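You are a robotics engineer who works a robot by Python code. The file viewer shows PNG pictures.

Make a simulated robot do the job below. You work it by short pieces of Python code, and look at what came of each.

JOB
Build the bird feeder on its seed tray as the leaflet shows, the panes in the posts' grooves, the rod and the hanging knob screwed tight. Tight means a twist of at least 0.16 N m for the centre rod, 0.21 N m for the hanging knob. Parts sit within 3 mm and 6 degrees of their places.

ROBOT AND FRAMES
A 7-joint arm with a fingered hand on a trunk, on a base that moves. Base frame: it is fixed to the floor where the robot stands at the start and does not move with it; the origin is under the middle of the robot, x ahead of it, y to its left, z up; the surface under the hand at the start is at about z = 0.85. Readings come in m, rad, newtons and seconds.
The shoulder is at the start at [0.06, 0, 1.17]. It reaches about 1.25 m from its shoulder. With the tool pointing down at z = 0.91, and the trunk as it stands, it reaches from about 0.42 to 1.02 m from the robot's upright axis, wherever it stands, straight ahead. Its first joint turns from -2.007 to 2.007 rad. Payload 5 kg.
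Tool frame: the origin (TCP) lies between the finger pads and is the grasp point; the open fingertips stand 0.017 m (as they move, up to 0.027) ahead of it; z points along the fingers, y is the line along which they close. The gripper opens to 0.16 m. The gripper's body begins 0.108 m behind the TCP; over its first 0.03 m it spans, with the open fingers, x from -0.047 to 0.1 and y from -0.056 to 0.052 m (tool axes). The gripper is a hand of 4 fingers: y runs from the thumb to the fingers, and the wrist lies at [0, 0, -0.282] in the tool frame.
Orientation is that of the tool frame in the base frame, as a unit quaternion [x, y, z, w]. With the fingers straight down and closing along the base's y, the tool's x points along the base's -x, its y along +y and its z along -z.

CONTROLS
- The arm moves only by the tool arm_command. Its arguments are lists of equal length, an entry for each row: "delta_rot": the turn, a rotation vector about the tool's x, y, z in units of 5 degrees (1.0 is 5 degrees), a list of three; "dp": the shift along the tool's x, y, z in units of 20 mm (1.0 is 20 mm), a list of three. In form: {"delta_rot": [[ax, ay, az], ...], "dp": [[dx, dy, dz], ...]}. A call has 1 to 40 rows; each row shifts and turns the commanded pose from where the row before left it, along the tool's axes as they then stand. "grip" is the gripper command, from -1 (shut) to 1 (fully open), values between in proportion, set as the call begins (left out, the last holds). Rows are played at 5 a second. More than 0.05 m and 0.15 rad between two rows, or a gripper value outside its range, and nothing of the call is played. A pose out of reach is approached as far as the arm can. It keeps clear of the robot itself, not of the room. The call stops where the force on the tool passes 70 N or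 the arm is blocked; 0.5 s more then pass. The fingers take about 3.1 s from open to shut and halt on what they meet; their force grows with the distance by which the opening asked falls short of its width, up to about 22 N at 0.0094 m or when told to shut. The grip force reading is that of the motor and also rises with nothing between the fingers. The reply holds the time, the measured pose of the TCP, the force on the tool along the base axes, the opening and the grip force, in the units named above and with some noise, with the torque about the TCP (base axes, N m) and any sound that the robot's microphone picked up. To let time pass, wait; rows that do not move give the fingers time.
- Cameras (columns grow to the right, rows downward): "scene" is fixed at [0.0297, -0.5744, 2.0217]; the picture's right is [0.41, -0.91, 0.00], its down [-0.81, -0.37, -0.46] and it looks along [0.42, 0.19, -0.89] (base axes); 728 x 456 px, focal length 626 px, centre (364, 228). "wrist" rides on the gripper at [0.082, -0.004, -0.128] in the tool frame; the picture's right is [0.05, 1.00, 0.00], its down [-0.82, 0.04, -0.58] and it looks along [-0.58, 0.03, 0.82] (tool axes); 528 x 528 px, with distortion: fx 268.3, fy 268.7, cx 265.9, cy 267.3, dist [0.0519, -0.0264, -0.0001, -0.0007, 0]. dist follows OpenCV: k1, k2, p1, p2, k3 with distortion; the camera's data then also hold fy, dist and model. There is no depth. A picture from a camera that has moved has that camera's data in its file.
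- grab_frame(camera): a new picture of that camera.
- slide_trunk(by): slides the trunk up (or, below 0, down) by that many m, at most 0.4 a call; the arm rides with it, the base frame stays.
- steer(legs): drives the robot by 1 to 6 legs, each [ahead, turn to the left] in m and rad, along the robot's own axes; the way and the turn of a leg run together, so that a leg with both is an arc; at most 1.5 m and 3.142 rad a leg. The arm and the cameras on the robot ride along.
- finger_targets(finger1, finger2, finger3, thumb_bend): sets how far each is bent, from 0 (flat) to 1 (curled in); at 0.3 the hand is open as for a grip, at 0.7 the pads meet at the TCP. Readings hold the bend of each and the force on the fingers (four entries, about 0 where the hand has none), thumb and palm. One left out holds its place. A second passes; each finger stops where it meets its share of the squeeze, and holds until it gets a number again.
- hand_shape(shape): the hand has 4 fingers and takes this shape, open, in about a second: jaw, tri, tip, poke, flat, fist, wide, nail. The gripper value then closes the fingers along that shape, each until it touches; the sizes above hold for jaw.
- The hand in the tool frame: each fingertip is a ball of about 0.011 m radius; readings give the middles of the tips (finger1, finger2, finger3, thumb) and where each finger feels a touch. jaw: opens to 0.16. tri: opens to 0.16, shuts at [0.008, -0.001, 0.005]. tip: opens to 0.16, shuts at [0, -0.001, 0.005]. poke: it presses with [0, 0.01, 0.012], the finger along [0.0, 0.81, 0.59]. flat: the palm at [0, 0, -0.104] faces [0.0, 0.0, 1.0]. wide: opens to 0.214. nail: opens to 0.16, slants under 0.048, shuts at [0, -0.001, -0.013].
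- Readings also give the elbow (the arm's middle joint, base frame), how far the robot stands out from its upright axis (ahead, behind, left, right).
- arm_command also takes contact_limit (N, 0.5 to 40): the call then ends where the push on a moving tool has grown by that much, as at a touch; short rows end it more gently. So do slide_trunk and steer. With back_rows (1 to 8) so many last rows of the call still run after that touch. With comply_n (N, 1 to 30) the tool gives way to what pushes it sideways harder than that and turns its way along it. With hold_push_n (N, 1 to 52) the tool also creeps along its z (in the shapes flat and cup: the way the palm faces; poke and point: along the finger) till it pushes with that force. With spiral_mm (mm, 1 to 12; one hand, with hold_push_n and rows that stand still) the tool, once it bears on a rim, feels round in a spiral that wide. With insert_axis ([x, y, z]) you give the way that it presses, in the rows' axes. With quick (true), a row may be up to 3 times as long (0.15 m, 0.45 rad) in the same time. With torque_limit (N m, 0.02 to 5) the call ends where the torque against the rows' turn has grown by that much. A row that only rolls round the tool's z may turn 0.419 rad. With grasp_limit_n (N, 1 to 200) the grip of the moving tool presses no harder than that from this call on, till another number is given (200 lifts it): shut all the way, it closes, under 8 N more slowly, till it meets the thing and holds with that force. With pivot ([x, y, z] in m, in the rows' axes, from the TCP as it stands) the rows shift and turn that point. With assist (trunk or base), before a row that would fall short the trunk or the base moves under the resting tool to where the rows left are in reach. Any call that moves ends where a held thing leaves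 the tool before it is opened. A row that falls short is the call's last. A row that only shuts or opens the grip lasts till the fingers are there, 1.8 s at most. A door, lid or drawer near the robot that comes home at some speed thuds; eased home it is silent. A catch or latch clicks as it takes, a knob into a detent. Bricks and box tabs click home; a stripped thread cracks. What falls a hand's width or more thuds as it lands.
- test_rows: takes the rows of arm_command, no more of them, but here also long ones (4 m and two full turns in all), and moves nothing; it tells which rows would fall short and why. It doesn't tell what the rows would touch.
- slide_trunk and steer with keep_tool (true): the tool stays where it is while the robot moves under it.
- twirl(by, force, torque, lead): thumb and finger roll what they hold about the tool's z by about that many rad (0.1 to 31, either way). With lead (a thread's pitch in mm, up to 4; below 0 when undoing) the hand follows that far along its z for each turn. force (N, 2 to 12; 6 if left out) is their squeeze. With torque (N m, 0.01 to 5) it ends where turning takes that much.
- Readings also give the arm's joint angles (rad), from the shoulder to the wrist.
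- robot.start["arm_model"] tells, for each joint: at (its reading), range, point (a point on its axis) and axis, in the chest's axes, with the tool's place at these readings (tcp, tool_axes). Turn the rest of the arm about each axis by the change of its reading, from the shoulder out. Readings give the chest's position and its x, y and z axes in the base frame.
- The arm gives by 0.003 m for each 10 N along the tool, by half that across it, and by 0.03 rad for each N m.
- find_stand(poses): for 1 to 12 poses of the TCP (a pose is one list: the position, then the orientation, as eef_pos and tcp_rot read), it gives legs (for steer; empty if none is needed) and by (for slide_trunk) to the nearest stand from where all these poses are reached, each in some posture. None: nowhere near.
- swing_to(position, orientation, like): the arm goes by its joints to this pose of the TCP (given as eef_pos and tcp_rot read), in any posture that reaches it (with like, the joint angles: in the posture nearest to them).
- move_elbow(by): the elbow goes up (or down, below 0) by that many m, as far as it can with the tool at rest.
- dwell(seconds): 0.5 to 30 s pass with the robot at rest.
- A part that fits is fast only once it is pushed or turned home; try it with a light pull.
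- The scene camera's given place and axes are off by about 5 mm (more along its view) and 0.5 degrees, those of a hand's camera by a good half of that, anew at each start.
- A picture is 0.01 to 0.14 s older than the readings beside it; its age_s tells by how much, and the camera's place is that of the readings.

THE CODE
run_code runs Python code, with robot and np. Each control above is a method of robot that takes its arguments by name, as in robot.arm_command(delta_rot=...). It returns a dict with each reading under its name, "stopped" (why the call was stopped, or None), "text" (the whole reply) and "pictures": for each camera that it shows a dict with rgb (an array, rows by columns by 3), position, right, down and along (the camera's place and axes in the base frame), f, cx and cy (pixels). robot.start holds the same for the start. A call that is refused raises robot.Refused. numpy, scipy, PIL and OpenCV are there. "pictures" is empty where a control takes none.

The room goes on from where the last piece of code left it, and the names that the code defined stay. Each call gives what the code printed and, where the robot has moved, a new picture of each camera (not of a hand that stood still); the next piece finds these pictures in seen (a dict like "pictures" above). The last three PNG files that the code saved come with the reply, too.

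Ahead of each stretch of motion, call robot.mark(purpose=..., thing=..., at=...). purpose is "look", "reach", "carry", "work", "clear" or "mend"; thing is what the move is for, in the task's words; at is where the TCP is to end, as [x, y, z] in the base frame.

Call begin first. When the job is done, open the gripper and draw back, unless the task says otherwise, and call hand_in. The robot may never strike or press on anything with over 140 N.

Request:
begin()

```text
The code runs in /workdir/runs/start0.
t: 0.0
eef_pos: [0.6539, -0.195, 1.0975]
tcp_rot: [0.0, 1.0, 0.001, 0.001]
force: [0.2, 1.0, 0.1]
moment: [0.05, 0.0, 0.03]
finger_gap: 0.16
gripper_force: 0.0
shape: jaw
bend: [0.3, 0.3, 0.3, 0.3]
finger forces: [0.0, 0.1, 0.0, 0.0, 0.0, 0.0]
fingertips: [[0.0299, 0.0903, 0.0072], [-0.0003, 0.0902, 0.0065], [-0.0296, 0.0898, 0.0068], [-0.0002, -0.0917, 0.0044]]
joint angles: [0.646, 0.41, 0.412, 1.819, -0.195, 0.953, -1.719]
elbow: [0.2573, -0.1284, 1.6118]
trunk travel left (down, up): [-0.525, 0.465]
robot x, y, heading: [-0.0004, -0.0021, -0.001]
stands out: [0.711, 0.31, 0.35, 0.35]
chest position: [0.0001, -0.0002, 1.1706]
chest axes: [[1.0, 0.0, -0.0001], [0.0, 1.0, 0.0], [0.0001, 0.0, 1.0]]
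at 0 s; pictures: scene, wrist
```

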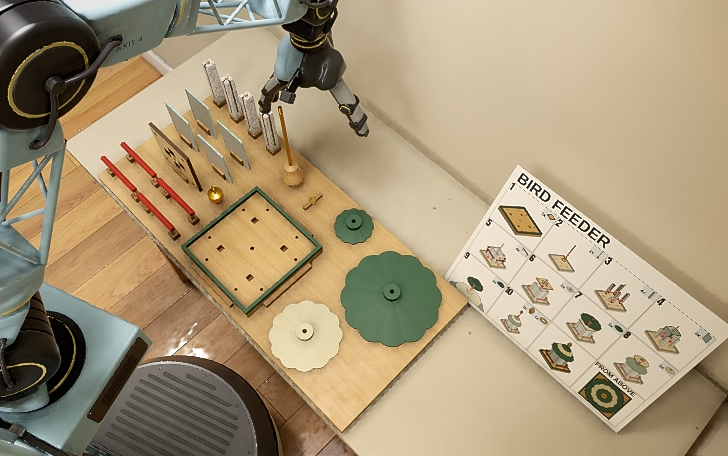

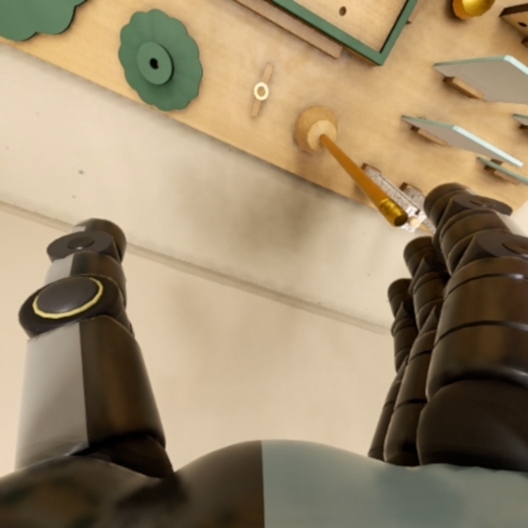

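```python
import numpy as np, cv2
from PIL import Image
print(robot.start.keys())
for k,v in robot.start.items():
    if k not in('pictures','text'): print(k,v)
P=robot.start['pictures']
for c in P:
    print(c,{k:v for k,v in P[c].items() if k!='rgb'})
im=P['scene']['rgb']
def crop(im,x0,y0,x1,y1,s,name):
    Image.fromarray(im[y0:y1,x0:x1]).resize((int((x1-x0)*s),int((y1-y0)*s)),Image.LANCZOS).save(name)
crop(im,440,155,728,440,4.5,'leaf.png')
crop(im,90,40,330,250,6,'parts.png')
crop(im,170,170,460,400,5,'parts2.png')
```

```text
dict_keys(['stopped', 'text', 't', 'eef_pos', 'tcp_rot', 'force', 'moment', 'finger_gap', 'gripper_force', 'shape', 'bend', 'finger forces', 'fingertips', 'joint angles', 'elbow', 'trunk travel left (down, up)', 'robot x, y, heading', 'stands out', 'chest position', 'chest axes', 'pictures', 'arm_model'])
stopped None
t 0.0
eef_pos [0.6539, -0.195, 1.0975]
tcp_rot [0.0, 1.0, 0.001, 0.001]
force [0.2, 1.0, 0.1]
moment [0.05, 0.0, 0.03]
finger_gap 0.16
gripper_force 0.0
shape jaw
bend [0.3, 0.3, 0.3, 0.3]
finger forces [0.0, 0.1, 0.0, 0.0, 0.0, 0.0]
fingertips [[0.0299, 0.0903, 0.0072], [-0.0003, 0.0902, 0.0065], [-0.0296, 0.0898, 0.0068], [-0.0002, -0.0917, 0.0044]]
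joint angles [0.646, 0.41, 0.412, 1.819, -0.195, 0.953, -1.719]
elbow [0.2573, -0.1284, 1.6118]
trunk travel left (down, up) [-0.525, 0.465]
robot x, y, heading [-0.0004, -0.0021, -0.001]
stands out [0.711, 0.31, 0.35, 0.35]
chest position [0.0001, -0.0002, 1.1706]
chest axes [[1.0, 0.0, -0.0001], [0.0, 1.0, 0.0], [0.0001, 0.0, 1.0]]
arm_model {'at': [0.64507, 0.41033, 0.41225, 1.81933, -0.19635, 0.95225, -1.71967], 'range': [[-1.95477, 1.95477], [-0.31416, 2.70526], [-2.56563, 2.56563], [0.03491, 2.56563], [-2.86234, 2.86234], [-2.00713, 2.00713], [-3.00197, 3.00197]], 'point': [[0.0599, 0.0, -0.0999], [0.0599, 0.0, 0.0001], [0.1076, -0.0359, 0.1374], [0.2584, -0.1277, 0.4421], [0.4003, -0.1574, 0.3911], [0.6528, -0.1951, 0.2095], [0.6528, -0.1951, 0.1395]], 'axis': [[0.0001, 0.0, -1.0], [0.6013, 0.799, 0.0], [0.3187, -0.2398, 0.917], [0.2572, 0.953, 0.1598], [0.8059, -0.1203, -0.5797], [0.1483, 0.9889, 0.0009], [0.0004, 0.0009, -1.0]], 'slides': [False, False, False, False, False, False, False], 'tcp': [0.6529, -0.1949, -0.0723], 'tool_axes': [[-1.0, 0.0, -0.0004], [0.0, 1.0, 0.0009], [0.0004, 0.0009, -1.0]]}
scene {'position': array([ 0.0297, -0.5744,  2.0217]), 'right': array([ 0.415 , -0.9098,  0.    ]), 'down': array([-0.8085, -0.3688, -0.4586]), 'along': array([ 0.4172,  0.1903, -0.8886]), 'f': 626.4, 'cx': 364.0, 'cy': 228.0, 'age_s': 0.029}
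wrist {'position': array([ 0.5712, -0.1995,  1.2242]), 'right': array([-5.240e-02,  9.987e-01,  3.000e-04]), 'down': array([0.8154, 0.0425, 0.5774]), 'along': array([ 0.5766,  0.0305, -0.8164]), 'f': 268.3, 'cx': 265.9, 'cy': 267.3, 'fy': 268.7, 'dist': array([ 0.0519, -0.0264, -0.0001, -0.0007,  0.    ]), 'model': 'radial', 'age_s': 0.035}
at 0 s; pictures: leaf.png, parts.png, parts2.png
```

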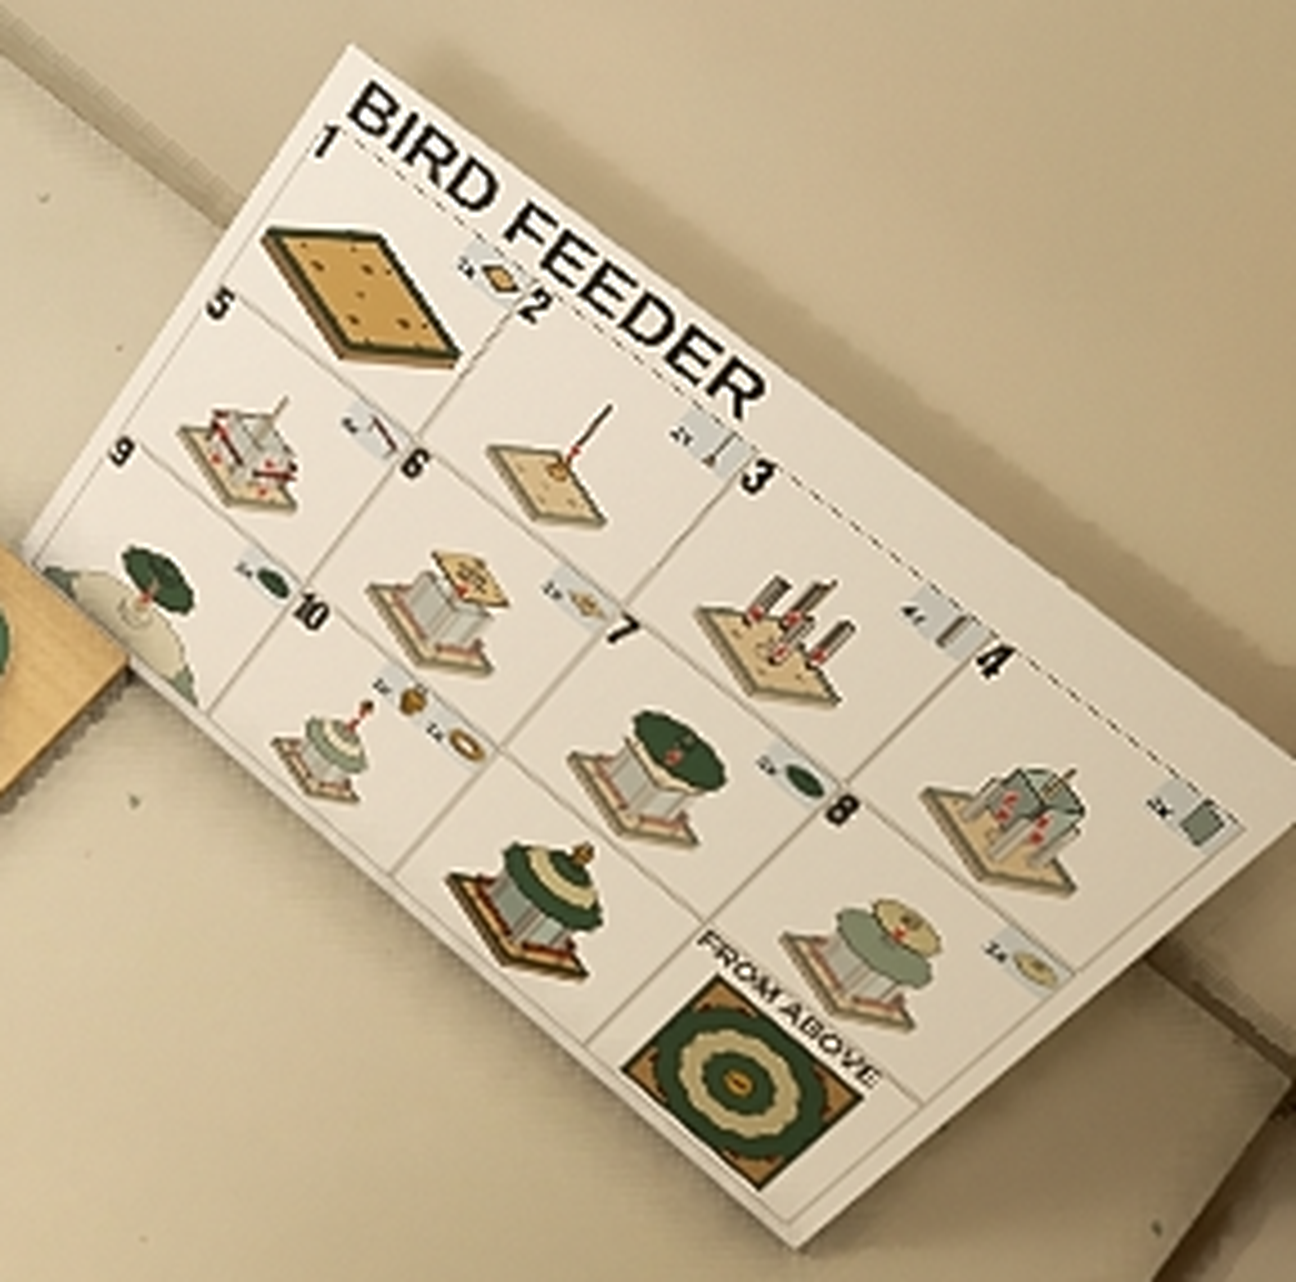

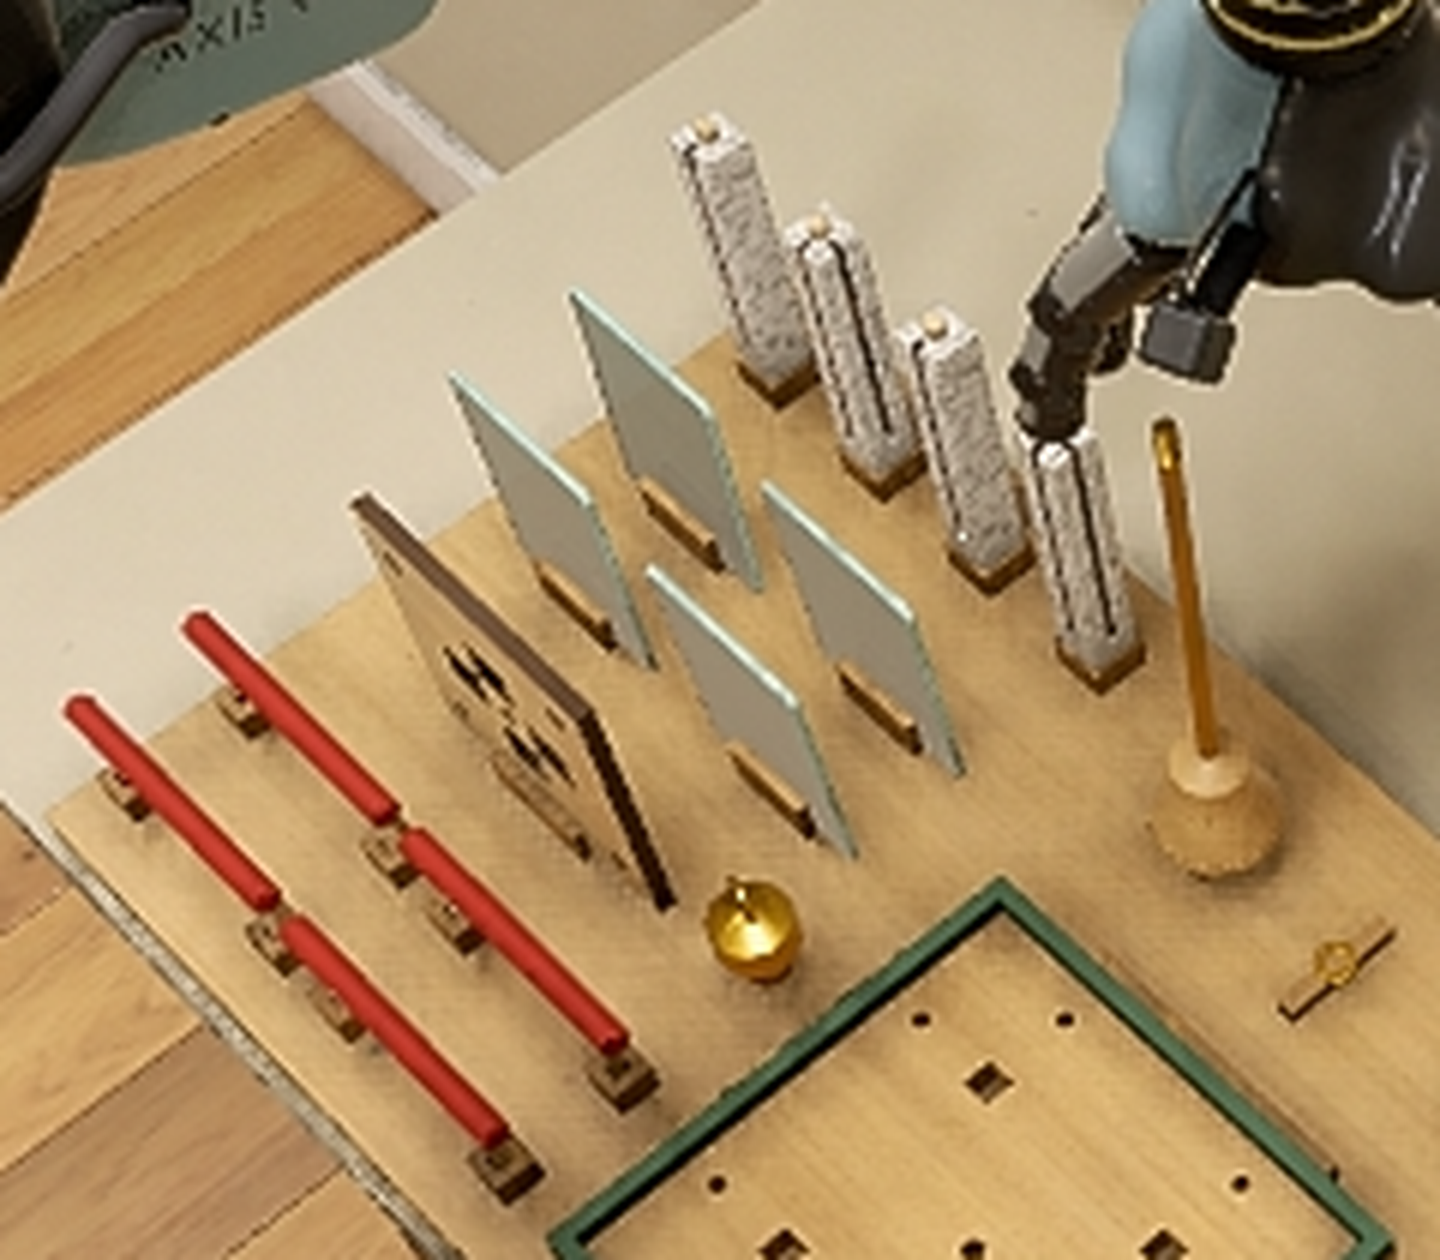

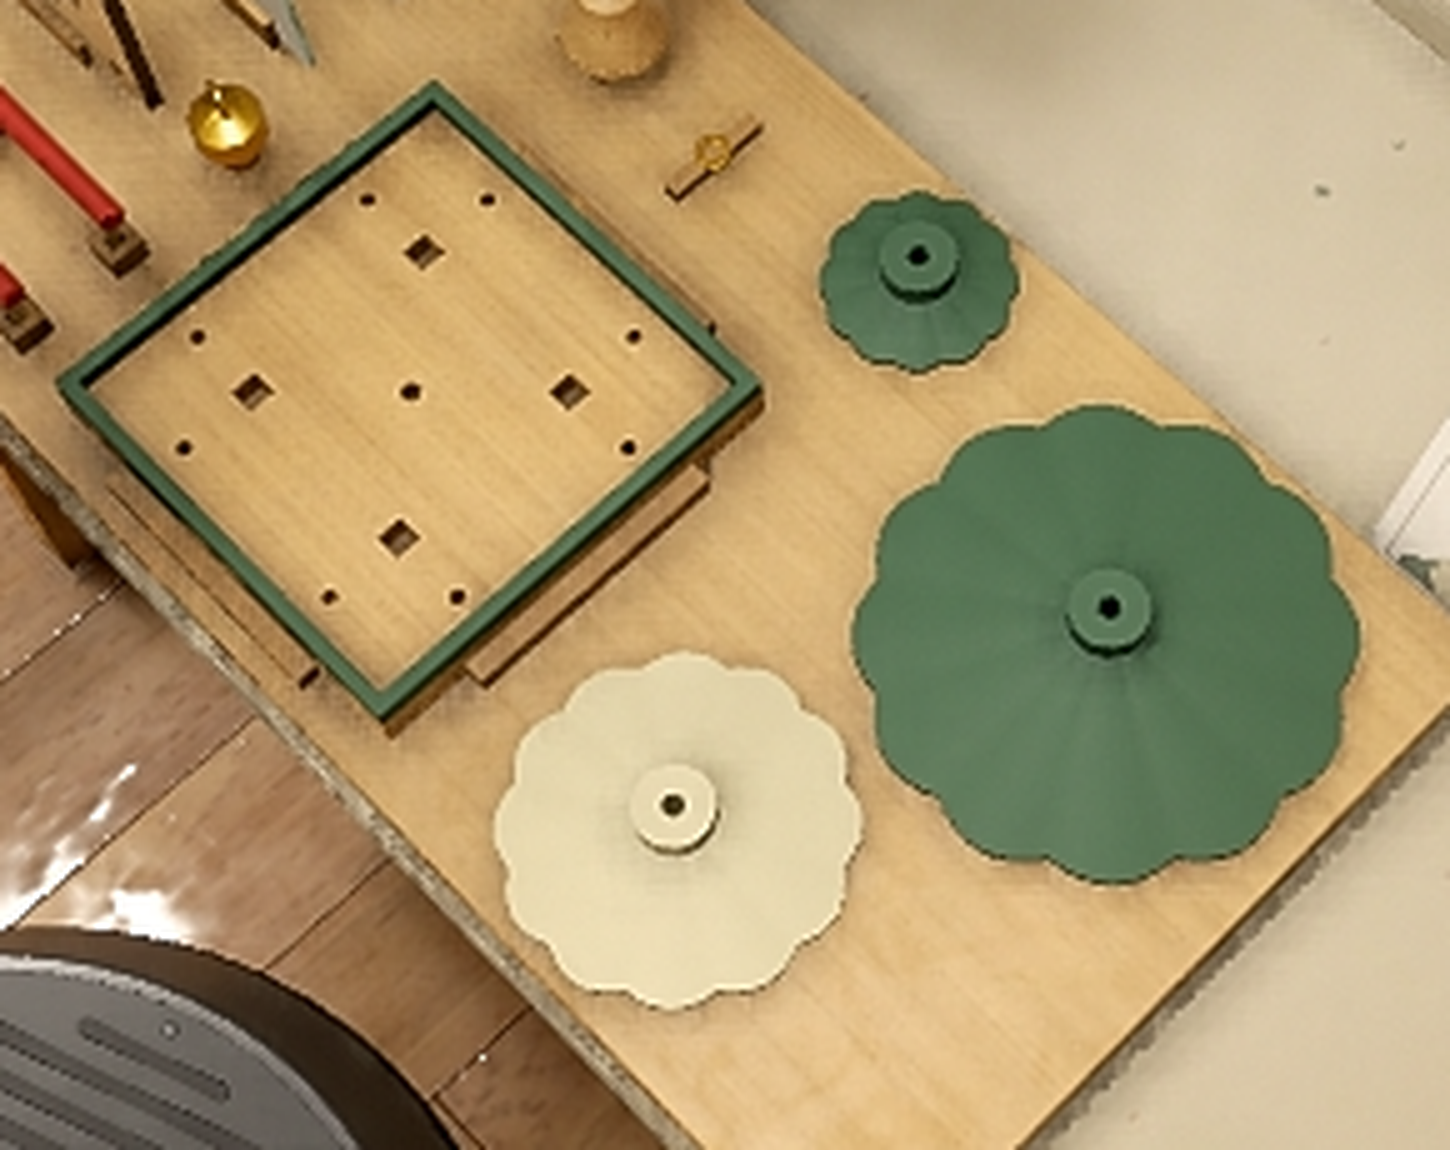

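```python
def grab(cam,n=1):
    ims=[]
    for i in range(n):
        r=robot.grab_frame(camera=cam); p=r['pictures'][cam]; ims.append(p['rgb'].astype(np.float32))
    p=dict(p); p['rgb']=np.clip(np.mean(ims,0),0,255).astype(np.uint8); p['f32']=np.mean(ims,0); p['sd']=np.std(ims,0).mean()
    return p
S0=grab('scene',6); W0=grab('wrist',4)
print(S0['sd'],W0['sd'])
src=np.float32([[440+352/4.5,155+44/4.5],[440+1330/4.5,155+790/4.5],[440+797/4.5,155+1250/4.5],[440+15/4.5,155+555/4.5]])-0.5
dst=np.float32([[0,0],[1800,0],[1800,1300],[0,1300]])
H=cv2.getPerspectiveTransform(src,dst)
L=cv2.warpPerspective(S0['rgb'],H,(1800,1300),flags=cv2.INTER_LANCZOS4)
Image.fromarray(L).save('leaf.png')
crop(W0['rgb'],200,0,528,260,4.5,'w.png')
```

```text
0.65942085 3.2713747
at 1 s; pictures: leaf.png, w.png
```

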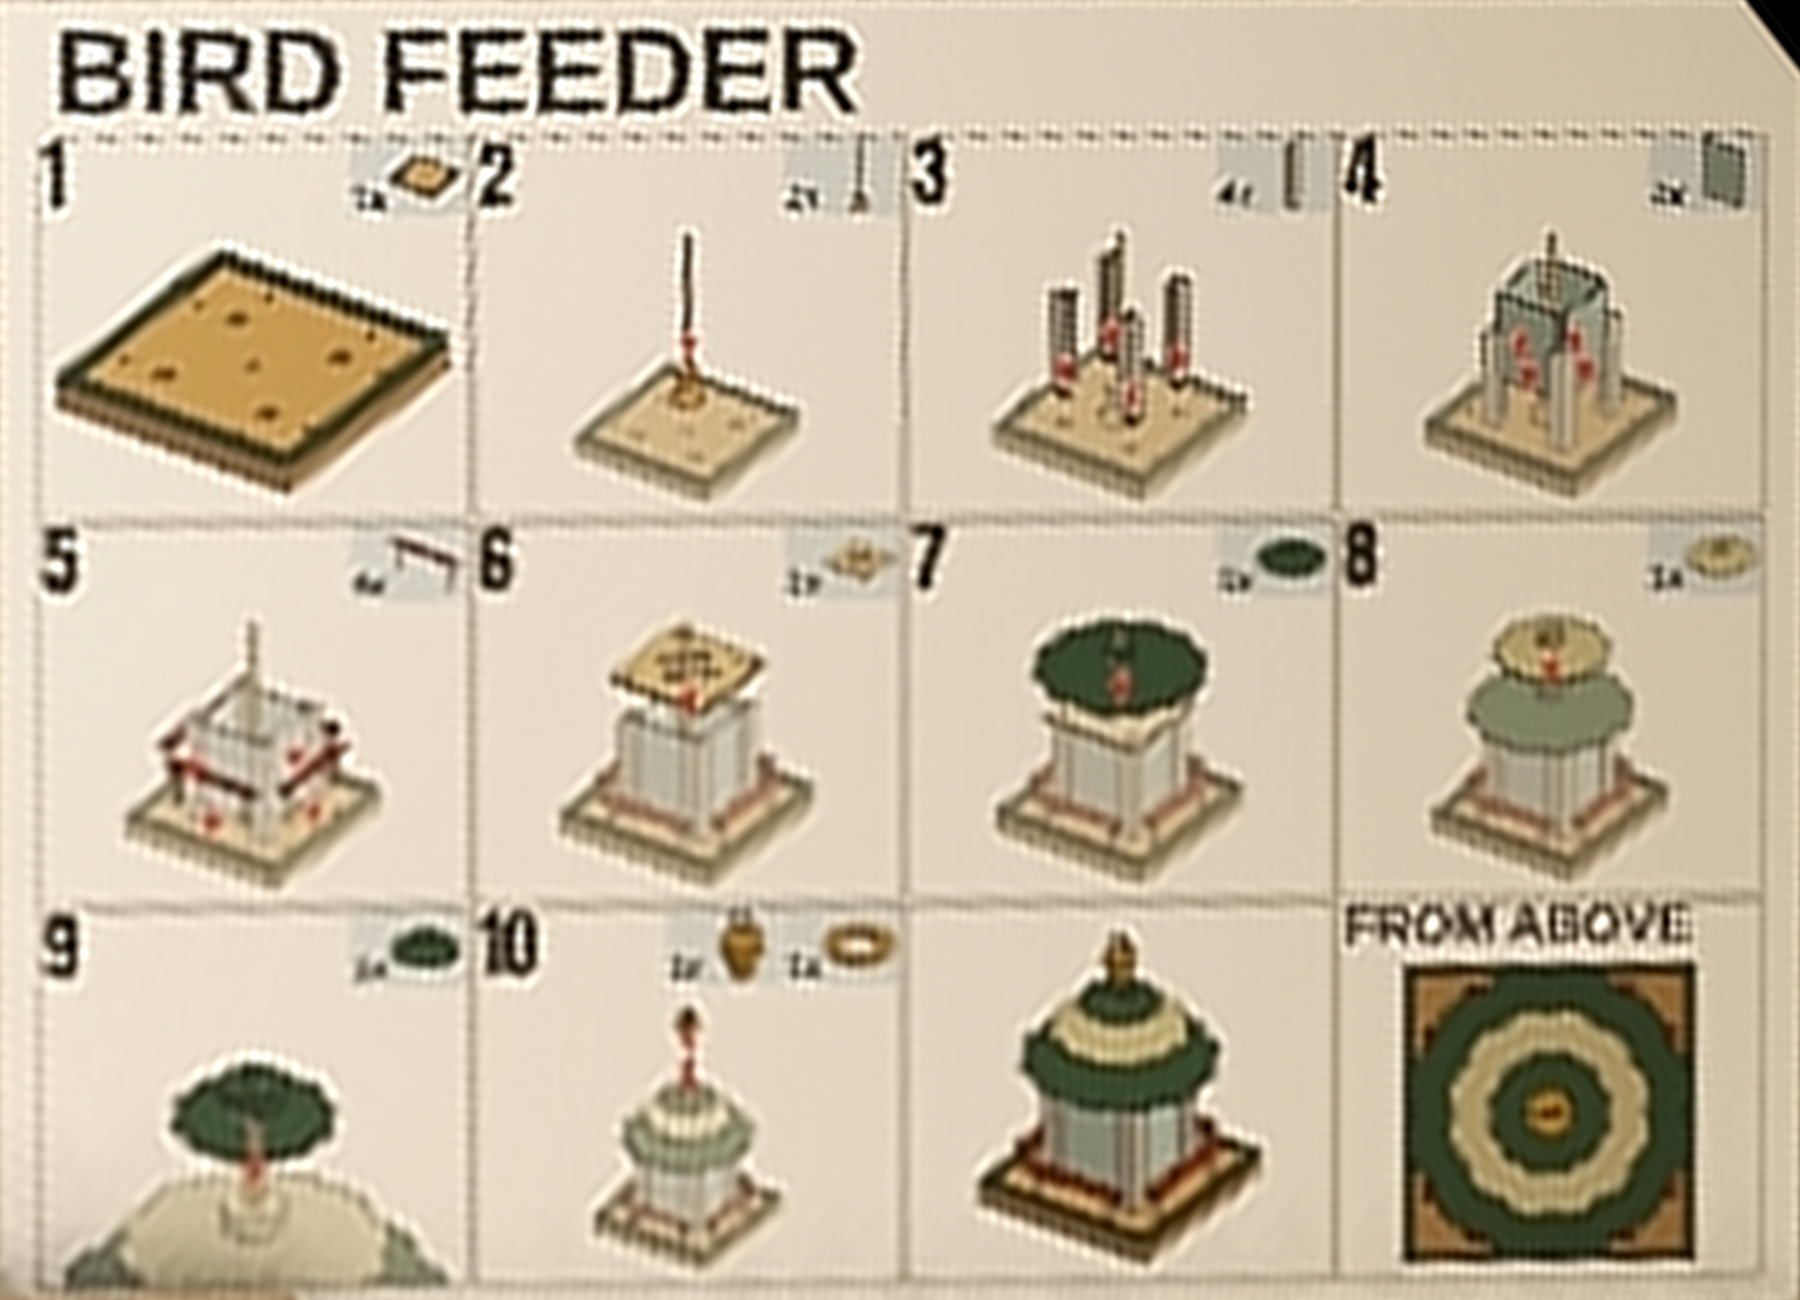

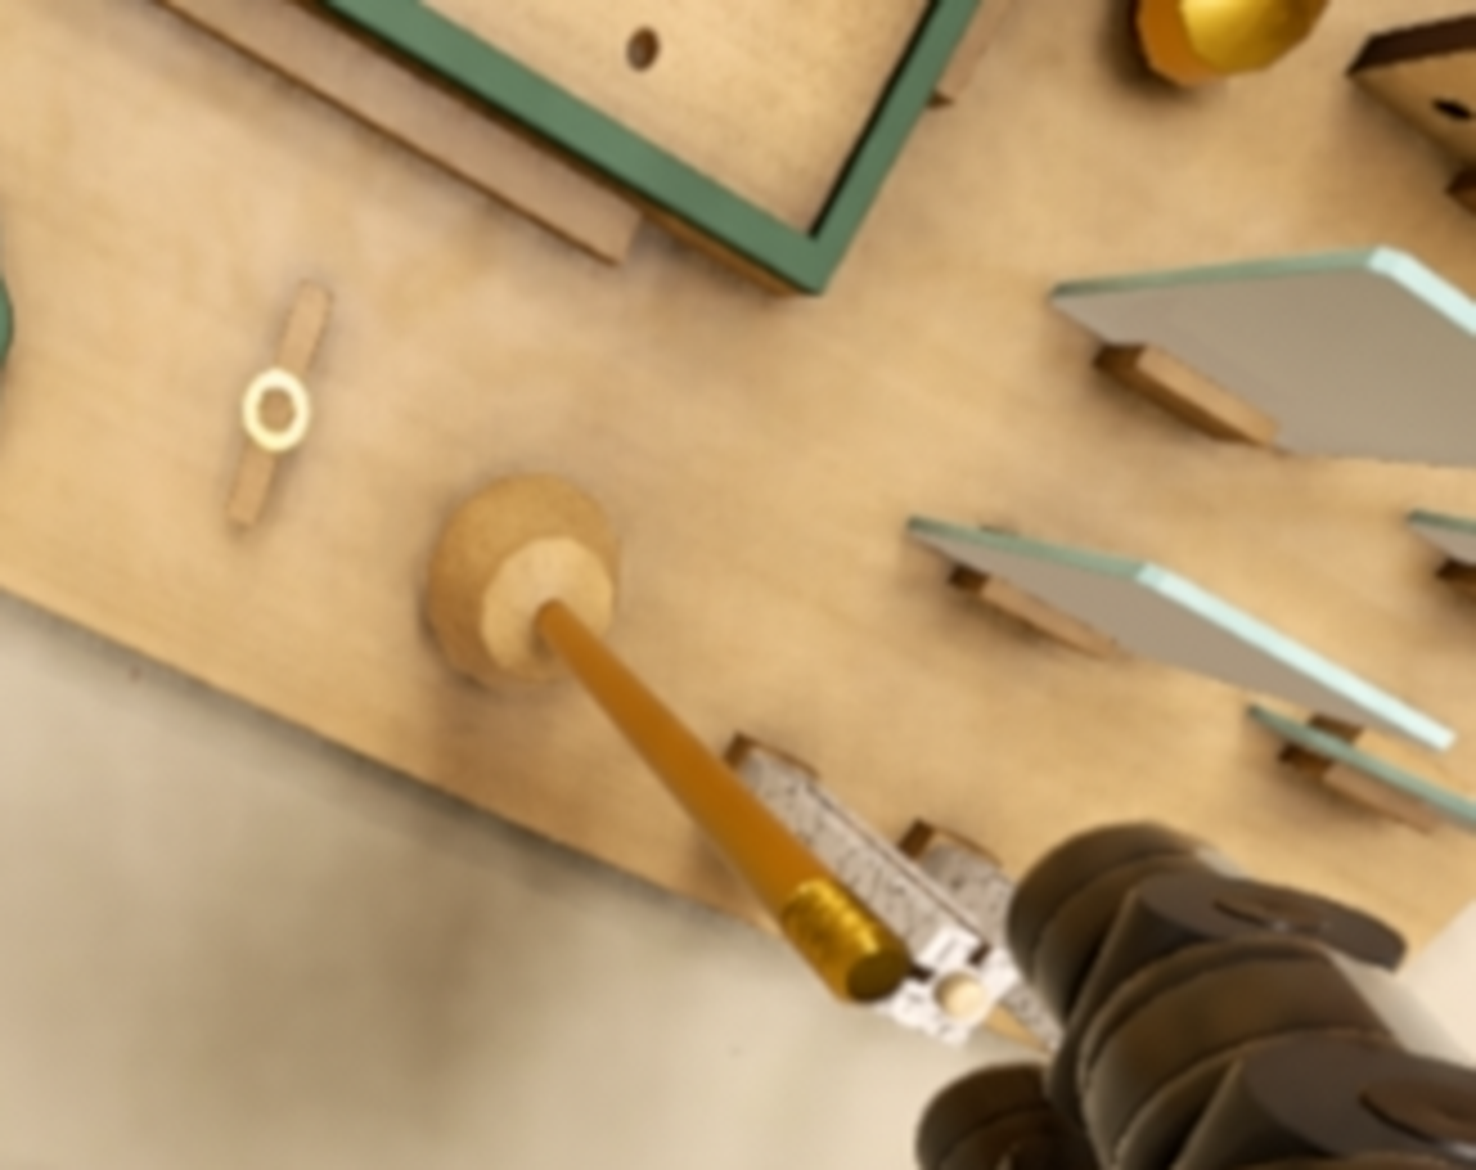

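```python
from scipy.spatial.transform import Rotation as Rot
from scipy.optimize import least_squares
def camR(p): 
    M=np.stack([p['right'],p['down'],p['along']],1); u,s,vt=np.linalg.svd(M); return u@vt
def ray(p,u,v):
    if 'dist' in p:
        K=np.array([[p['f'],0,p['cx']],[0,p['fy'],p['cy']],[0,0,1.]])
        x,y=cv2.undistortPoints(np.array([[[u,v]]],float),K,np.array(p['dist'],float))[0,0]
    else: x,y=(u-p['cx'])/p['f'],(v-p['cy'])/p['f']
    d=camR(p)@np.array([x,y,1.]); return np.array(p['position'],float),d/np.linalg.norm(d)
def proj(p,X):
    X=np.atleast_2d(np.array(X,float)); c=(X-p['position'])@camR(p); x=c[:,0]/c[:,2]; y=c[:,1]/c[:,2]
    if 'dist' in p:
        k1,k2,p1,p2,k3=p['dist']; r2=x*x+y*y; f=1+k1*r2+k2*r2**2+k3*r2**3
        x,y=x*f+2*p1*x*y+p2*(r2+2*x*x),y*f+p1*(r2+2*y*y)+2*p2*x*y
        o=np.stack([p['f']*x+p['cx'],p['fy']*y+p['cy']],1)
    else: o=np.stack([p['f']*x+p['cx'],p['f']*y+p['cy']],1)
    return o[0] if len(o)==1 else o
def onz(p,u,v,z):
    o,d=ray(p,u,v); return o+d*(z-o[2])/d[2]
def tri(*obs):
    A=np.zeros((3,3));b=np.zeros(3);rs=[]
    for p,u,v in obs:
        o,d=ray(p,u,v);M=np.eye(3)-np.outer(d,d);A+=M;b+=M@o;rs.append((o,M))
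    X=np.linalg.solve(A,b);return X,[float(np.linalg.norm(M@(X-o))) for o,M in rs]
np.set_printoptions(precision=4,suppress=True,linewidth=150)
s1=lambda X,Y:(90+X/6,40+Y/6); s2=lambda X,Y:(170+X/5,170+Y/5); w1=lambda X,Y:(200+X/4.5,Y/4.5)
for n,a,b in [('washer',s1(1335,965),w1(276,409)),('traycorner',s1(1000,876),w1(822,291)),('perchhole',s1(1065,1020),w1(643,48)),('rodtop',s1(1163,428),w1(877,975)),('roof3',s2(918,256),(154.5,64)),('rodcone',s1(1207,752),w1(552,615)),
  ('pane top R',s1(908,606),w1(1150,570)),('pane top L',s1(768,484),w1(1447,741)),('pane bot R',s1(962,773),w1(912,523)),('pane2 topR',s1(795,700),w1(1382,255)),('pane2 botR',s1(855,855),w1(1058,293)),('ceil bot',s1(672,903),w1(1352,70))]:
    print(n,tri((S0,*a),(W0,*b)))
```

```text
washer (array([ 0.5857, -0.2024,  0.8685]), [0.0014223203655981123, 0.0014223203655981864])
traycorner (array([ 0.5586, -0.0845,  0.8883]), [0.00017778833825660476, 0.00017778833825666168])
perchhole (array([ 0.5208, -0.1301,  0.88  ]), [0.0005071093538208973, 0.0005071093538208789])
rodtop (array([ 0.6204, -0.1406,  1.1047]), [0.004980916032631153, 0.0049809160326312035])
roof3 (array([ 0.5685, -0.3072,  0.8894]), [0.0020387112097728804, 0.002038711209772834])
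rodcone (array([ 0.6202, -0.1375,  0.9156]), [0.00019468698858644996, 0.0001946869885865021])
pane top R (array([ 0.5991, -0.0414,  0.9735]), [0.0003053659446564924, 0.00030536594465642496])
pane top L (array([0.625 , 0.0294, 0.9728]), [0.0010876292350137035, 0.0010876292350135727])
pane bot R (array([ 0.6034, -0.0386,  0.8624]), [0.0005566239036210394, 0.0005566239036209859])
pane2 topR (array([ 0.5519, -0.0239,  0.9714]), [0.0006293490900672491, 0.0006293490900671232])
pane2 botR (array([ 0.5555, -0.0222,  0.8654]), [0.0004438727563000167, 0.0004438727562999184])
ceil bot (array([0.5119, 0.0284, 0.863 ]), [0.00036818951709661585, 0.00036818951709654386])
at 1 s; pictures: none, as the robot has not moved
```

```python
rs=[robot.grab_frame(camera='wrist') for i in range(8)]
print(rs[0].keys()); print(rs[0]['text'])
print(np.array([r['pictures']['wrist']['position'] for r in rs]))
print(np.array([r['pictures']['wrist']['along'] for r in rs]))
def blob(p,u,v,r=4,sign=1):
    g=p['f32'].mean(2) if 'f32' in p else p['rgb'].astype(float).mean(2)
    for it in range(3):
        i0,j0=int(v),int(u); sub=g[i0-r:i0+r+1,j0-r:j0+r+1]
        bg=np.median(np.r_[sub[0],sub[-1],sub[:,0],sub[:,-1]]); w=np.clip(sign*(bg-sub)-0.12*bg,0,None)
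        yy,xx=np.mgrid[i0-r:i0+r+1,j0-r:j0+r+1]+0.5
        u,v=(w*xx).sum()/w.sum(),(w*yy).sum()/w.sum()
    return u,v
holes={'c':(411,391),'sA':(424,251),'sB':(569,391),'sC':(398,538),'sD':(252,391),'p1':(367,199),'p2':(487,199),'p3':(633,336),'p4':(628,447),'p5':(457,597),'p6':(329,597),'p7':(183,447),'p8':(197,336)}
HS={}
for k,v in holes.items():
    uv=blob(S0,*s2(*v),r=6 if k[0]=='s' else 3); HS[k]=uv; print(k,np.round(uv,2),onz(S0,*uv,0.88))
for n,v in [('A',(435,79)),('B',(764,386)),('C',(381,720)),('D',(55,384))]: print(n,onz(S0,*s2(*v),0.888))
```

```text
dict_keys(['stopped', 'text', 'taken', 'pictures'])
taken
[[ 0.5712 -0.1995  1.2242]
 [ 0.5712 -0.1995  1.2242]
 [ 0.5712 -0.1995  1.2242]
 [ 0.5712 -0.1995  1.2242]
 [ 0.5712 -0.1995  1.2242]
 [ 0.5712 -0.1995  1.2242]
 [ 0.5712 -0.1995  1.2242]
 [ 0.5712 -0.1995  1.2242]]
[[ 0.5766  0.0305 -0.8164]
 [ 0.5766  0.0305 -0.8164]
 [ 0.5766  0.0305 -0.8164]
 [ 0.5766  0.0305 -0.8164]
 [ 0.5766  0.0305 -0.8164]
 [ 0.5766  0.0305 -0.8164]
 [ 0.5766  0.0305 -0.8164]
 [ 0.5766  0.0305 -0.8164]]
c [252.19 248.4 ] [ 0.43   -0.1439  0.88  ]
sA [254.65 220.25] [ 0.4885 -0.1171  0.88  ]
sB [283.79 248.24] [ 0.4568 -0.2017  0.88  ]
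sC [249.64 277.4 ] [ 0.3725 -0.1703  0.88  ]
sD [220.39 248.13] [ 0.4039 -0.0852  0.88  ]
p1 [243.53 209.99] [ 0.5    -0.0842  0.88  ]
p2 [267.57 209.94] [ 0.5209 -0.1297  0.88  ]
p3 [296.83 237.32] [ 0.4896 -0.2144  0.88  ]
p4 [295.7 259.6] [ 0.4444 -0.2352  0.88  ]
p5 [261.62 289.55] [ 0.3598 -0.2042  0.88  ]
p6 [235.87 289.45] [ 0.3391 -0.1583  0.88  ]
p7 [206.79 259.65] [ 0.3706 -0.0735  0.88  ]
p8 [209.52 237.4 ] [ 0.4157 -0.0528  0.88  ]
A [ 0.5595 -0.0846  0.888 ]
B [ 0.4883 -0.2744  0.888 ]
C [ 0.3015 -0.2041  0.888 ]
D [ 0.3711 -0.0153  0.888 ]
at 1 s; pictures: none, as the robot has not moved
```

```python
YAW=np.radians(-20.5); C0=np.array([0.430,-0.1437,0.])
def RZ(a): return Rot.from_euler('z',a).as_matrix()
def B(u,v,z): return C0+RZ(YAW)@np.array([u,v,z])
def toB(X): return (np.array(X)-C0)@RZ(YAW)
def vert(p,top,bot,zb):
    b=onz(p,*bot,zb); o,d=ray(p,*top); t=((b-o)[:2]@d[:2])/(d[:2]@d[:2]); T=o+t*d
    return toB(b),toB(T)
print('rod',vert(S0,s1(1163,425),s1(1207,752),0.9156), vert(W0,w1(877,975),w1(552,615),0.9156))
for n,a in [('P1',(707,128)),('P2',(820,224)),('P3',(934,323))]:
    print(n,[toB(onz(S0,*s1(*a),z)) for z in (0.99,1.0)])
print('P4 w',[toB(onz(W0,*w1(962,996),z)) for z in (0.98,0.99,1.0)])
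for n,a in [('hold1',(779,408)),('hold2',(884,500)),('hold3',(991,596)),('hold4',(1102,695))]:
    print(n,toB(onz(S0,*s1(*a),0.86)))
for n,a,b in [('G1',(574,291),(708,410)),('G2',(452,373),(587,497)),('G3',(768,484),(908,606)),('G4',(653,568),(795,700))]:
    print(n,toB(onz(S0,*s1(*a),0.973)),toB(onz(S0,*s1(*b),0.973)))
print('ceil',vert(S0,s1(587,713),s1(665,905),0.862))
for z in (0.98,0.99): print('ceil',toB(onz(S0,*s1(358,498),z)),toB(onz(S0,*s1(587,713),z)))
for n,a,b in [('R1',(76,705),(268,897)),('R2',(195,622),(388,812)),('R3',(291,928),(495,1135)),('R4',(412,838),(614,1040))]:
    print(n,toB(onz(S0,*s1(*a),0.90)),toB(onz(S0,*s1(*b),0.90)))
print('rblock',toB(onz(S0,*s1(503,1162),0.87)),toB(onz(S0,*s1(622,1072),0.87)))
print('knob',toB(onz(S0,*s1(755,930),0.89)))
for n,a in [('big',(1109,607)),('mid',(673,805)),('small',(918,256))]: print(n,toB(onz(S0,*s2(*a),0.89)))
for n,a,b in [('big',(852,635),(1360,635)),('mid',(495,828),(863,828)),('small',(820,282),(1019,282)),('hub',(1067,607),(1151,607))]: 
    x,y=toB(onz(S0,*s2(*a),0.862)),toB(onz(S0,*s2(*b),0.862)); print(n,(x+y)/2,np.linalg.norm(x-y))
print('washer',toB([0.5857,-0.2024,0.8685]))
def Rtool(yaw,tilt=0):
    # yaw: heading of tool x (camera side) in the tray frame, deg; tilt: hand leans toward the camera side
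    a=YAW+np.radians(yaw); x=np.array([np.cos(a),np.sin(a),0]); z=np.array([0,0,-1.]); y=np.cross(z,x)
    return np.stack([x,y,z],1)@Rot.from_euler('y',-np.radians(tilt)).as_matrix()
def pose7(p,R): return list(map(float,p))+list(map(float,Rot.from_matrix(R).as_quat()))
print(Rtool(180,25))
for n,p,R in [('rod',B(0,0,1.10),Rtool(200)),('perch near',B(-0.08,0,0.91),Rtool(180)),('perch store',B(-0.1,0.2,0.90),Rtool(180)),('mid',B(-0.03,-0.2,0.88),Rtool(180))]:
    print(n,p,robot.find_stand(poses=[pose7(p,R)])['text'])
```

```text
rod (array([0.1759, 0.0725, 0.9156]), array([0.1803, 0.0696, 1.097 ])) (array([0.1761, 0.0723, 0.9156]), array([0.1766, 0.0721, 1.11  ]))
P1 [array([0.1997, 0.3552, 0.99  ]), array([0.1956, 0.3465, 1.    ])]
P2 [array([0.2003, 0.2922, 0.99  ]), array([0.1962, 0.2841, 1.    ])]
P3 [array([0.2002, 0.2298, 0.99  ]), array([0.1961, 0.2223, 1.    ])]
P4 w [array([0.2015, 0.1775, 0.98  ]), array([0.1995, 0.1701, 0.99  ]), array([0.1975, 0.1627, 1.    ])]
hold1 [0.1845 0.3377 0.86  ]
hold2 [0.1852 0.2752 0.86  ]
hold3 [0.1851 0.2125 0.86  ]
hold4 [0.1852 0.1496 0.86  ]
G1 [0.1261 0.3439 0.973 ] [0.1267 0.2687 0.973 ]
G2 [0.0734 0.3449 0.973 ] [0.0739 0.2687 0.973 ]
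G3 [0.1214 0.2291 0.973 ] [0.1228 0.1557 0.973 ]
G4 [0.0715 0.2291 0.973 ] [0.0717 0.153  0.973 ]
ceil (array([0.0144, 0.1912, 0.862 ]), array([0.0169, 0.1904, 0.9838]))
ceil [0.0164 0.3182 0.98  ] [0.0178 0.193  0.98  ]
ceil [0.0141 0.31   0.99  ] [0.0154 0.1859 0.99  ]
R1 [-0.0904  0.3811  0.9   ] [-0.0888  0.267   0.9   ]
R2 [-0.0396  0.3809  0.9   ] [-0.0386  0.2658  0.9   ]
R3 [-0.0905  0.2511  0.9   ] [-0.0895  0.1365  0.9   ]
R4 [-0.0391  0.2512  0.9   ] [-0.0388  0.1372  0.9   ]
rblock [-0.0903  0.1443  0.87  ] [-0.0397  0.1433  0.87  ]
knob [0.0245 0.1433 0.89  ]
big [ 0.1293 -0.266   0.89  ]
mid [-0.0436 -0.2055  0.89  ]
small [ 0.1847 -0.1044  0.89  ]
big [ 0.1287 -0.2665  0.862 ] 0.20028418268915021
mid [-0.0437 -0.2055  0.862 ] 0.14084950518356568
small [ 0.1867 -0.1027  0.862 ] 0.08302711999449691
hub [ 0.138  -0.2591  0.862 ] 0.0332630623009912
washer [ 0.1664 -0.0005  0.8685]
[[-0.8489  0.3502  0.3959]
 [ 0.3174  0.9367 -0.148 ]
 [-0.4226  0.     -0.9063]]
rod [ 0.43   -0.1437  1.1   ] legs: []
by: 0.0
perch near [ 0.3551 -0.1157  0.91  ] legs: [[-0.075, 0.0]]
by: 0.0
perch store [0.4064 0.0787 0.9   ] legs: []
by: 0.1
mid [ 0.3319 -0.3205  0.88  ] legs: []
by: 0.0
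at 1 s; pictures: scene, wrist
```

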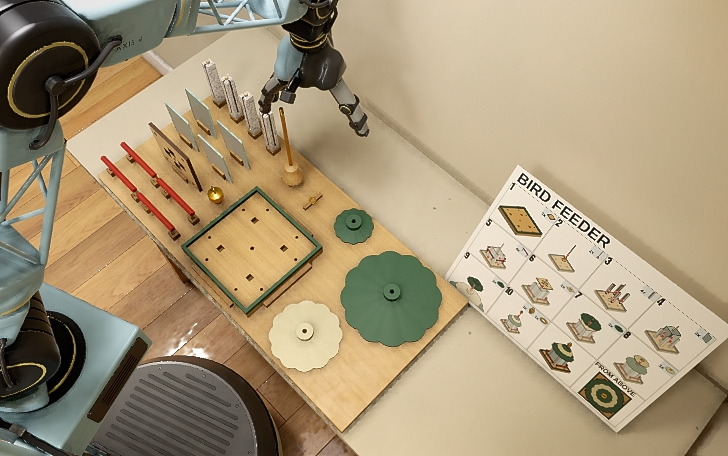

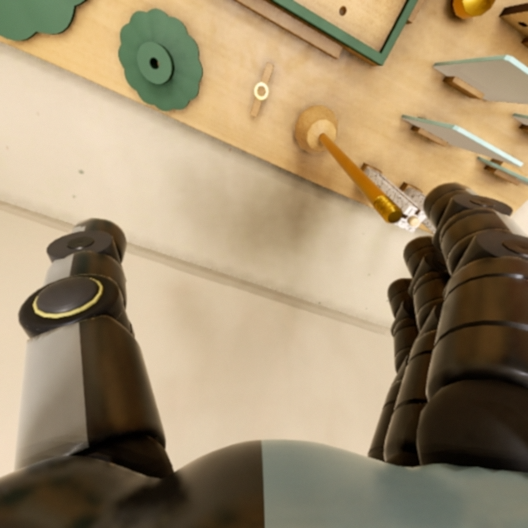

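```python
import time
T=[];T2=[]
for i in range(5):
    w=grab('wrist'); s=grab('scene')
    T.append(cv2.resize(w['rgb'][90:240,280:420],None,fx=2.5,fy=2.5,interpolation=cv2.INTER_CUBIC))
    T2.append(cv2.resize(s['rgb'][95:195,255:325],None,fx=5,fy=5,interpolation=cv2.INTER_CUBIC))
    time.sleep(0.2)
Image.fromarray(np.vstack([np.hstack(T),np.hstack(T2)])).save('a.png')
```

```text
at 1 s; pictures: a.png
```

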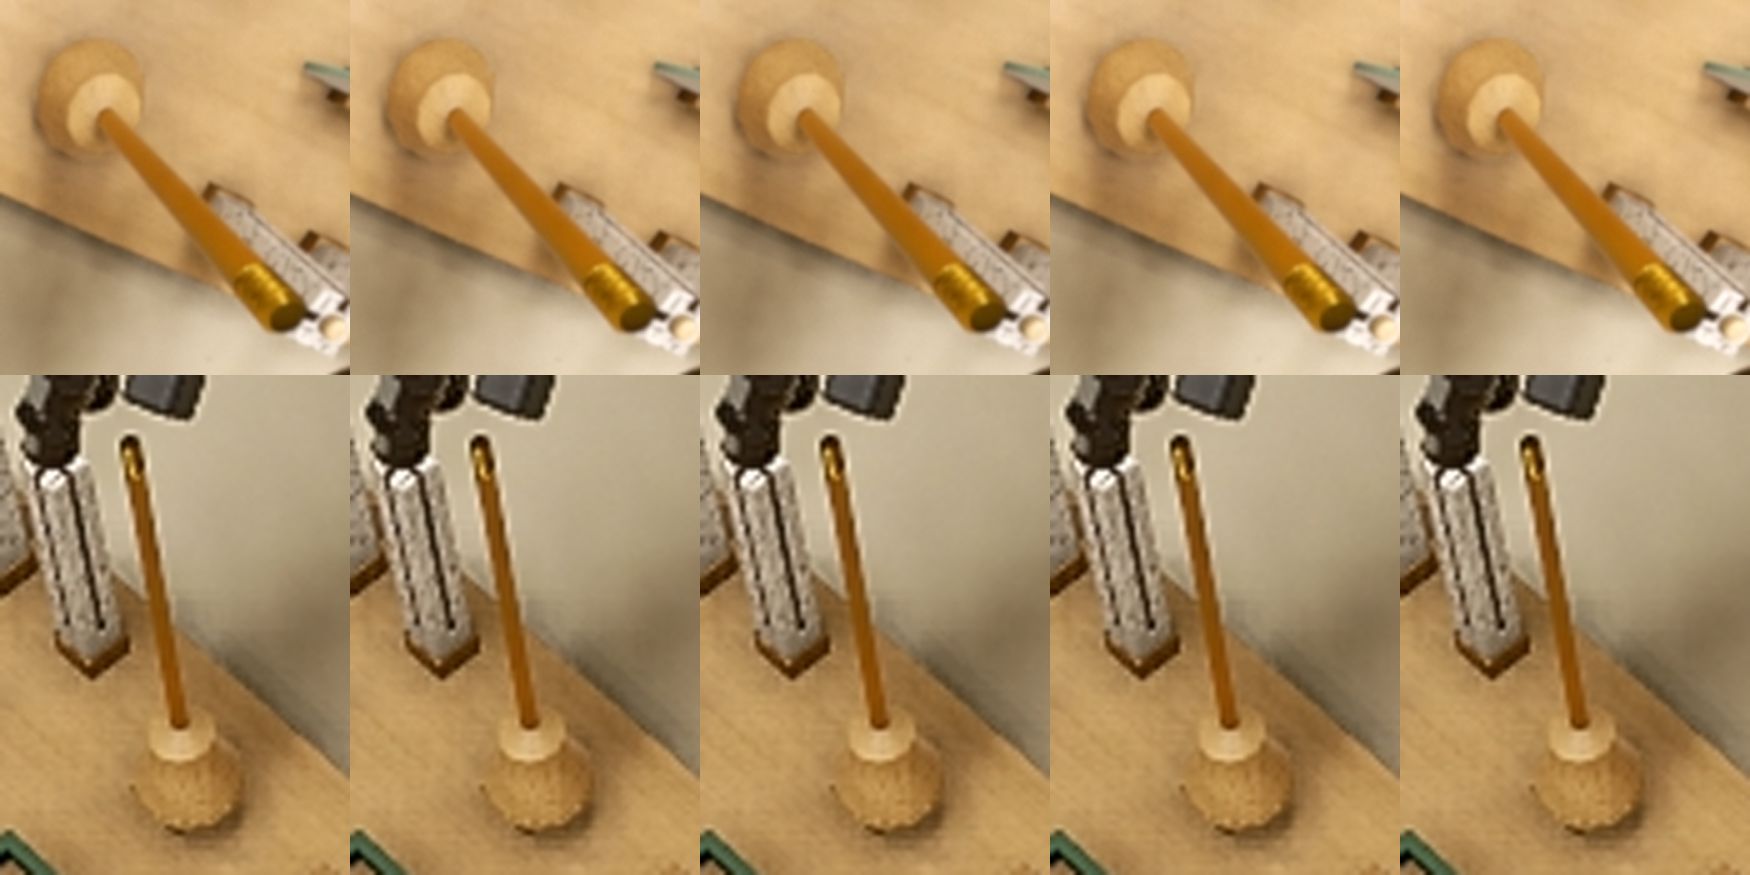

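```python
AM=robot.start['arm_model']; AT=np.array(AM['at']); RNG=np.array(AM['range']); PT=np.array(AM['point']); AX=np.array(AM['axis']); AX/=np.linalg.norm(AX,axis=1)[:,None]
def fk(q,pts=False):
    R=np.eye(3); t=np.zeros(3); out=[]
    for i in range(7):
        out.append(R@PT[i]+t)
        Ri=Rot.from_rotvec(AX[i]*(q[i]-AT[i])).as_matrix(); t=t+R@(PT[i]-Ri@PT[i]); R=R@Ri
    p=R@np.array(AM['tcp'])+t; Rt=R@np.array(AM['tool_axes']).T
    return (p,Rt,out) if pts else (p,Rt)
def ik(p,R,chest,q0=AT):
    def f(q):
        a,b=fk(q); return np.r_[(a+chest-p)*10,Rot.from_matrix(b@R.T).as_rotvec()*2,0.01*(q-q0)*np.array([1,1,3,1,1,1,.3])]
    s=least_squares(f,np.clip(q0,RNG[:,0]+.01,RNG[:,1]-.01),bounds=(RNG[:,0],RNG[:,1]),max_nfev=60)
    return s.x,np.linalg.norm(s.fun[:6])
def Rlean(yaw,tilt=0,roll=0): return Rtool(yaw,tilt)@Rot.from_euler('x',np.radians(roll)).as_matrix()
tests={'P1 270':(B(.2,.355,.98),Rtool(270,15)),'P1 0':(B(.2,.355,.98),Rtool(0,15)),'P2 90':(B(.2,.29,.98),Rtool(90,15)),'P3 0':(B(.2,.23,.98),Rtool(0,15)),
 'post-- 180':(B(-.045,-.045,.985),Rtool(180,15)),'pane 180':(B(0,.045,.985),Rtool(180,33)),'pane 0':(B(0,-.045,.985),Rtool(0,33)),'pane 90':(B(.045,0,.985),Rtool(90,33)),'pane 270':(B(-.045,0,.985),Rtool(270,33)),
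 'perchN':(B(-.08,0,.91),Rlean(90,0,-30)),'perchN2':(B(-.08,0,.91),Rlean(90,0,30)),'knob':(B(0,0,1.14),Rtool(180))}
for back in (0.12,0.19):
    print('back',back)
    for n,(p,R) in tests.items():
        q0=AT.copy(); yaw=np.arctan2(R[1,0],R[0,0]); yaw=(yaw+np.radians(60))%(2*np.pi)-np.radians(60); q0[6]=np.clip(AT[6]+np.pi-yaw,-2.9,2.9)
        q,e=ik(p,R,np.array([-back,0,1.17]),q0); print(' ',n,np.round(toB(p-0.282*R[:,2]),2),np.round(q,2),round(e,3))
print('table far edge',toB(onz(S0,400,132,0.85)),toB(onz(S0,480,198,0.85)))
print('leaflet',toB(onz(S0,443,278,0.85)),toB(onz(S0,617,433,0.85)))
S1=grab('scene',2); W1=grab('wrist',4)
crop(S1['rgb'],240,0,390,150,8,'a.png')
print(tri((S1,255+128/5,95+(446-375)/5),(W1,280+286/2.5,90+315/2.5)))
print(tri((S1,255+180/5,95+(720-375)/5),(W1,280+107/2.5,90+122/2.5)))
```

```text
back 0.12
  P1 270 [0.2  0.28 1.25] [ 0.21  0.83  0.44  1.43 -0.11  0.82 -2.63] 0.0
  P1 0 [0.27 0.35 1.25] [ 0.09  1.02  0.42  1.03 -0.23  1.38  2.18] 0.0
  P2 90 [0.2  0.36 1.25] [ 0.07  0.89  0.4   1.29 -0.56  1.21  0.82] 0.0
  P3 0 [0.27 0.23 1.25] [ 0.26  0.91  0.42  1.24 -0.23  1.28  2.07] 0.0
  post-- 180 [-0.12 -0.04  1.26] [ 0.74  0.22  0.39  2.47 -0.38  0.22 -1.22] 0.0
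  pane 180 [-0.15  0.04  1.22] [ 0.65  0.3   0.56  2.54 -2.27  0.36  0.86] 0.001
  pane 0 [ 0.15 -0.04  1.22] [ 0.67  0.68  0.4   1.8  -0.21  1.3   1.77] 0.0
  pane 90 [0.04 0.15 1.22] [ 0.35  0.57  0.39  2.01 -0.88  1.06  1.  ] 0.0
  pane 270 [-0.05 -0.15  1.22] [ 1.57  0.81  1.2   2.28 -0.3   0.61 -3.  ] 0.0
  perchN [-0.22  0.    1.15] [ 0.57  0.41  0.37  2.57  0.9  -0.26 -0.8 ] 0.41
  perchN2 [ 0.06 -0.    1.15] [ 0.62  0.67  0.4   2.05 -0.22  1.    0.3 ] 0.0
  knob [0.   0.   1.42] [ 0.67  0.15  0.41  2.06 -0.08  0.94 -1.42] 0.0
back 0.19
  P1 270 [0.2  0.28 1.25] [ 0.16  0.96  0.43  1.16 -0.14  0.96 -2.64] 0.0
  P1 0 [0.27 0.35 1.25] [ 0.    1.24  0.41  0.54 -0.25  1.62  2.13] 0.0
  P2 90 [0.2  0.36 1.25] [ 0.03  1.04  0.38  0.98 -0.57  1.35  0.74] 0.0
  P3 0 [0.27 0.23 1.25] [ 0.2   1.07  0.41  0.91 -0.26  1.45  2.04] 0.0
  post-- 180 [-0.12 -0.04  1.26] [ 0.67  0.32  0.39  2.32 -0.47  0.29 -1.09] 0.0
  pane 180 [-0.15  0.04  1.22] [ 0.59  0.39  0.53  2.38 -2.04  0.35  0.62] 0.0
  pane 0 [ 0.15 -0.04  1.22] [ 0.61  0.78  0.4   1.6  -0.21  1.4   1.8 ] 0.0
  pane 90 [0.04 0.15 1.22] [ 0.31  0.66  0.38  1.82 -0.86  1.14  0.94] 0.0
  pane 270 [-0.05 -0.15  1.22] [ 1.4   0.82  1.12  2.13 -0.25  0.63 -3.  ] 0.0
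  perchN [-0.22  0.    1.15] [ 0.74  0.52  0.6   2.56 -2.44  0.51  2.49] 0.0
  perchN2 [ 0.06 -0.    1.15] [ 0.57  0.75  0.41  1.87 -0.22  1.1   0.31] 0.0
  knob [0.   0.   1.42] [ 0.61  0.28  0.42  1.9  -0.14  0.99 -1.34] 0.0
table far edge [0.436  0.0006 0.85  ] [ 0.4319 -0.2413  0.85  ]
leaflet [ 0.2359 -0.3093  0.85  ] [ 0.2319 -0.7318  0.85  ]
(array([ 0.6258, -0.1323,  1.0957]), [0.0014718802611376877, 0.0014718802611377888])
(array([ 0.6215, -0.1373,  0.9188]), [0.0006012751287504642, 0.0006012751287504779])
at 1 s; pictures: a.png
```

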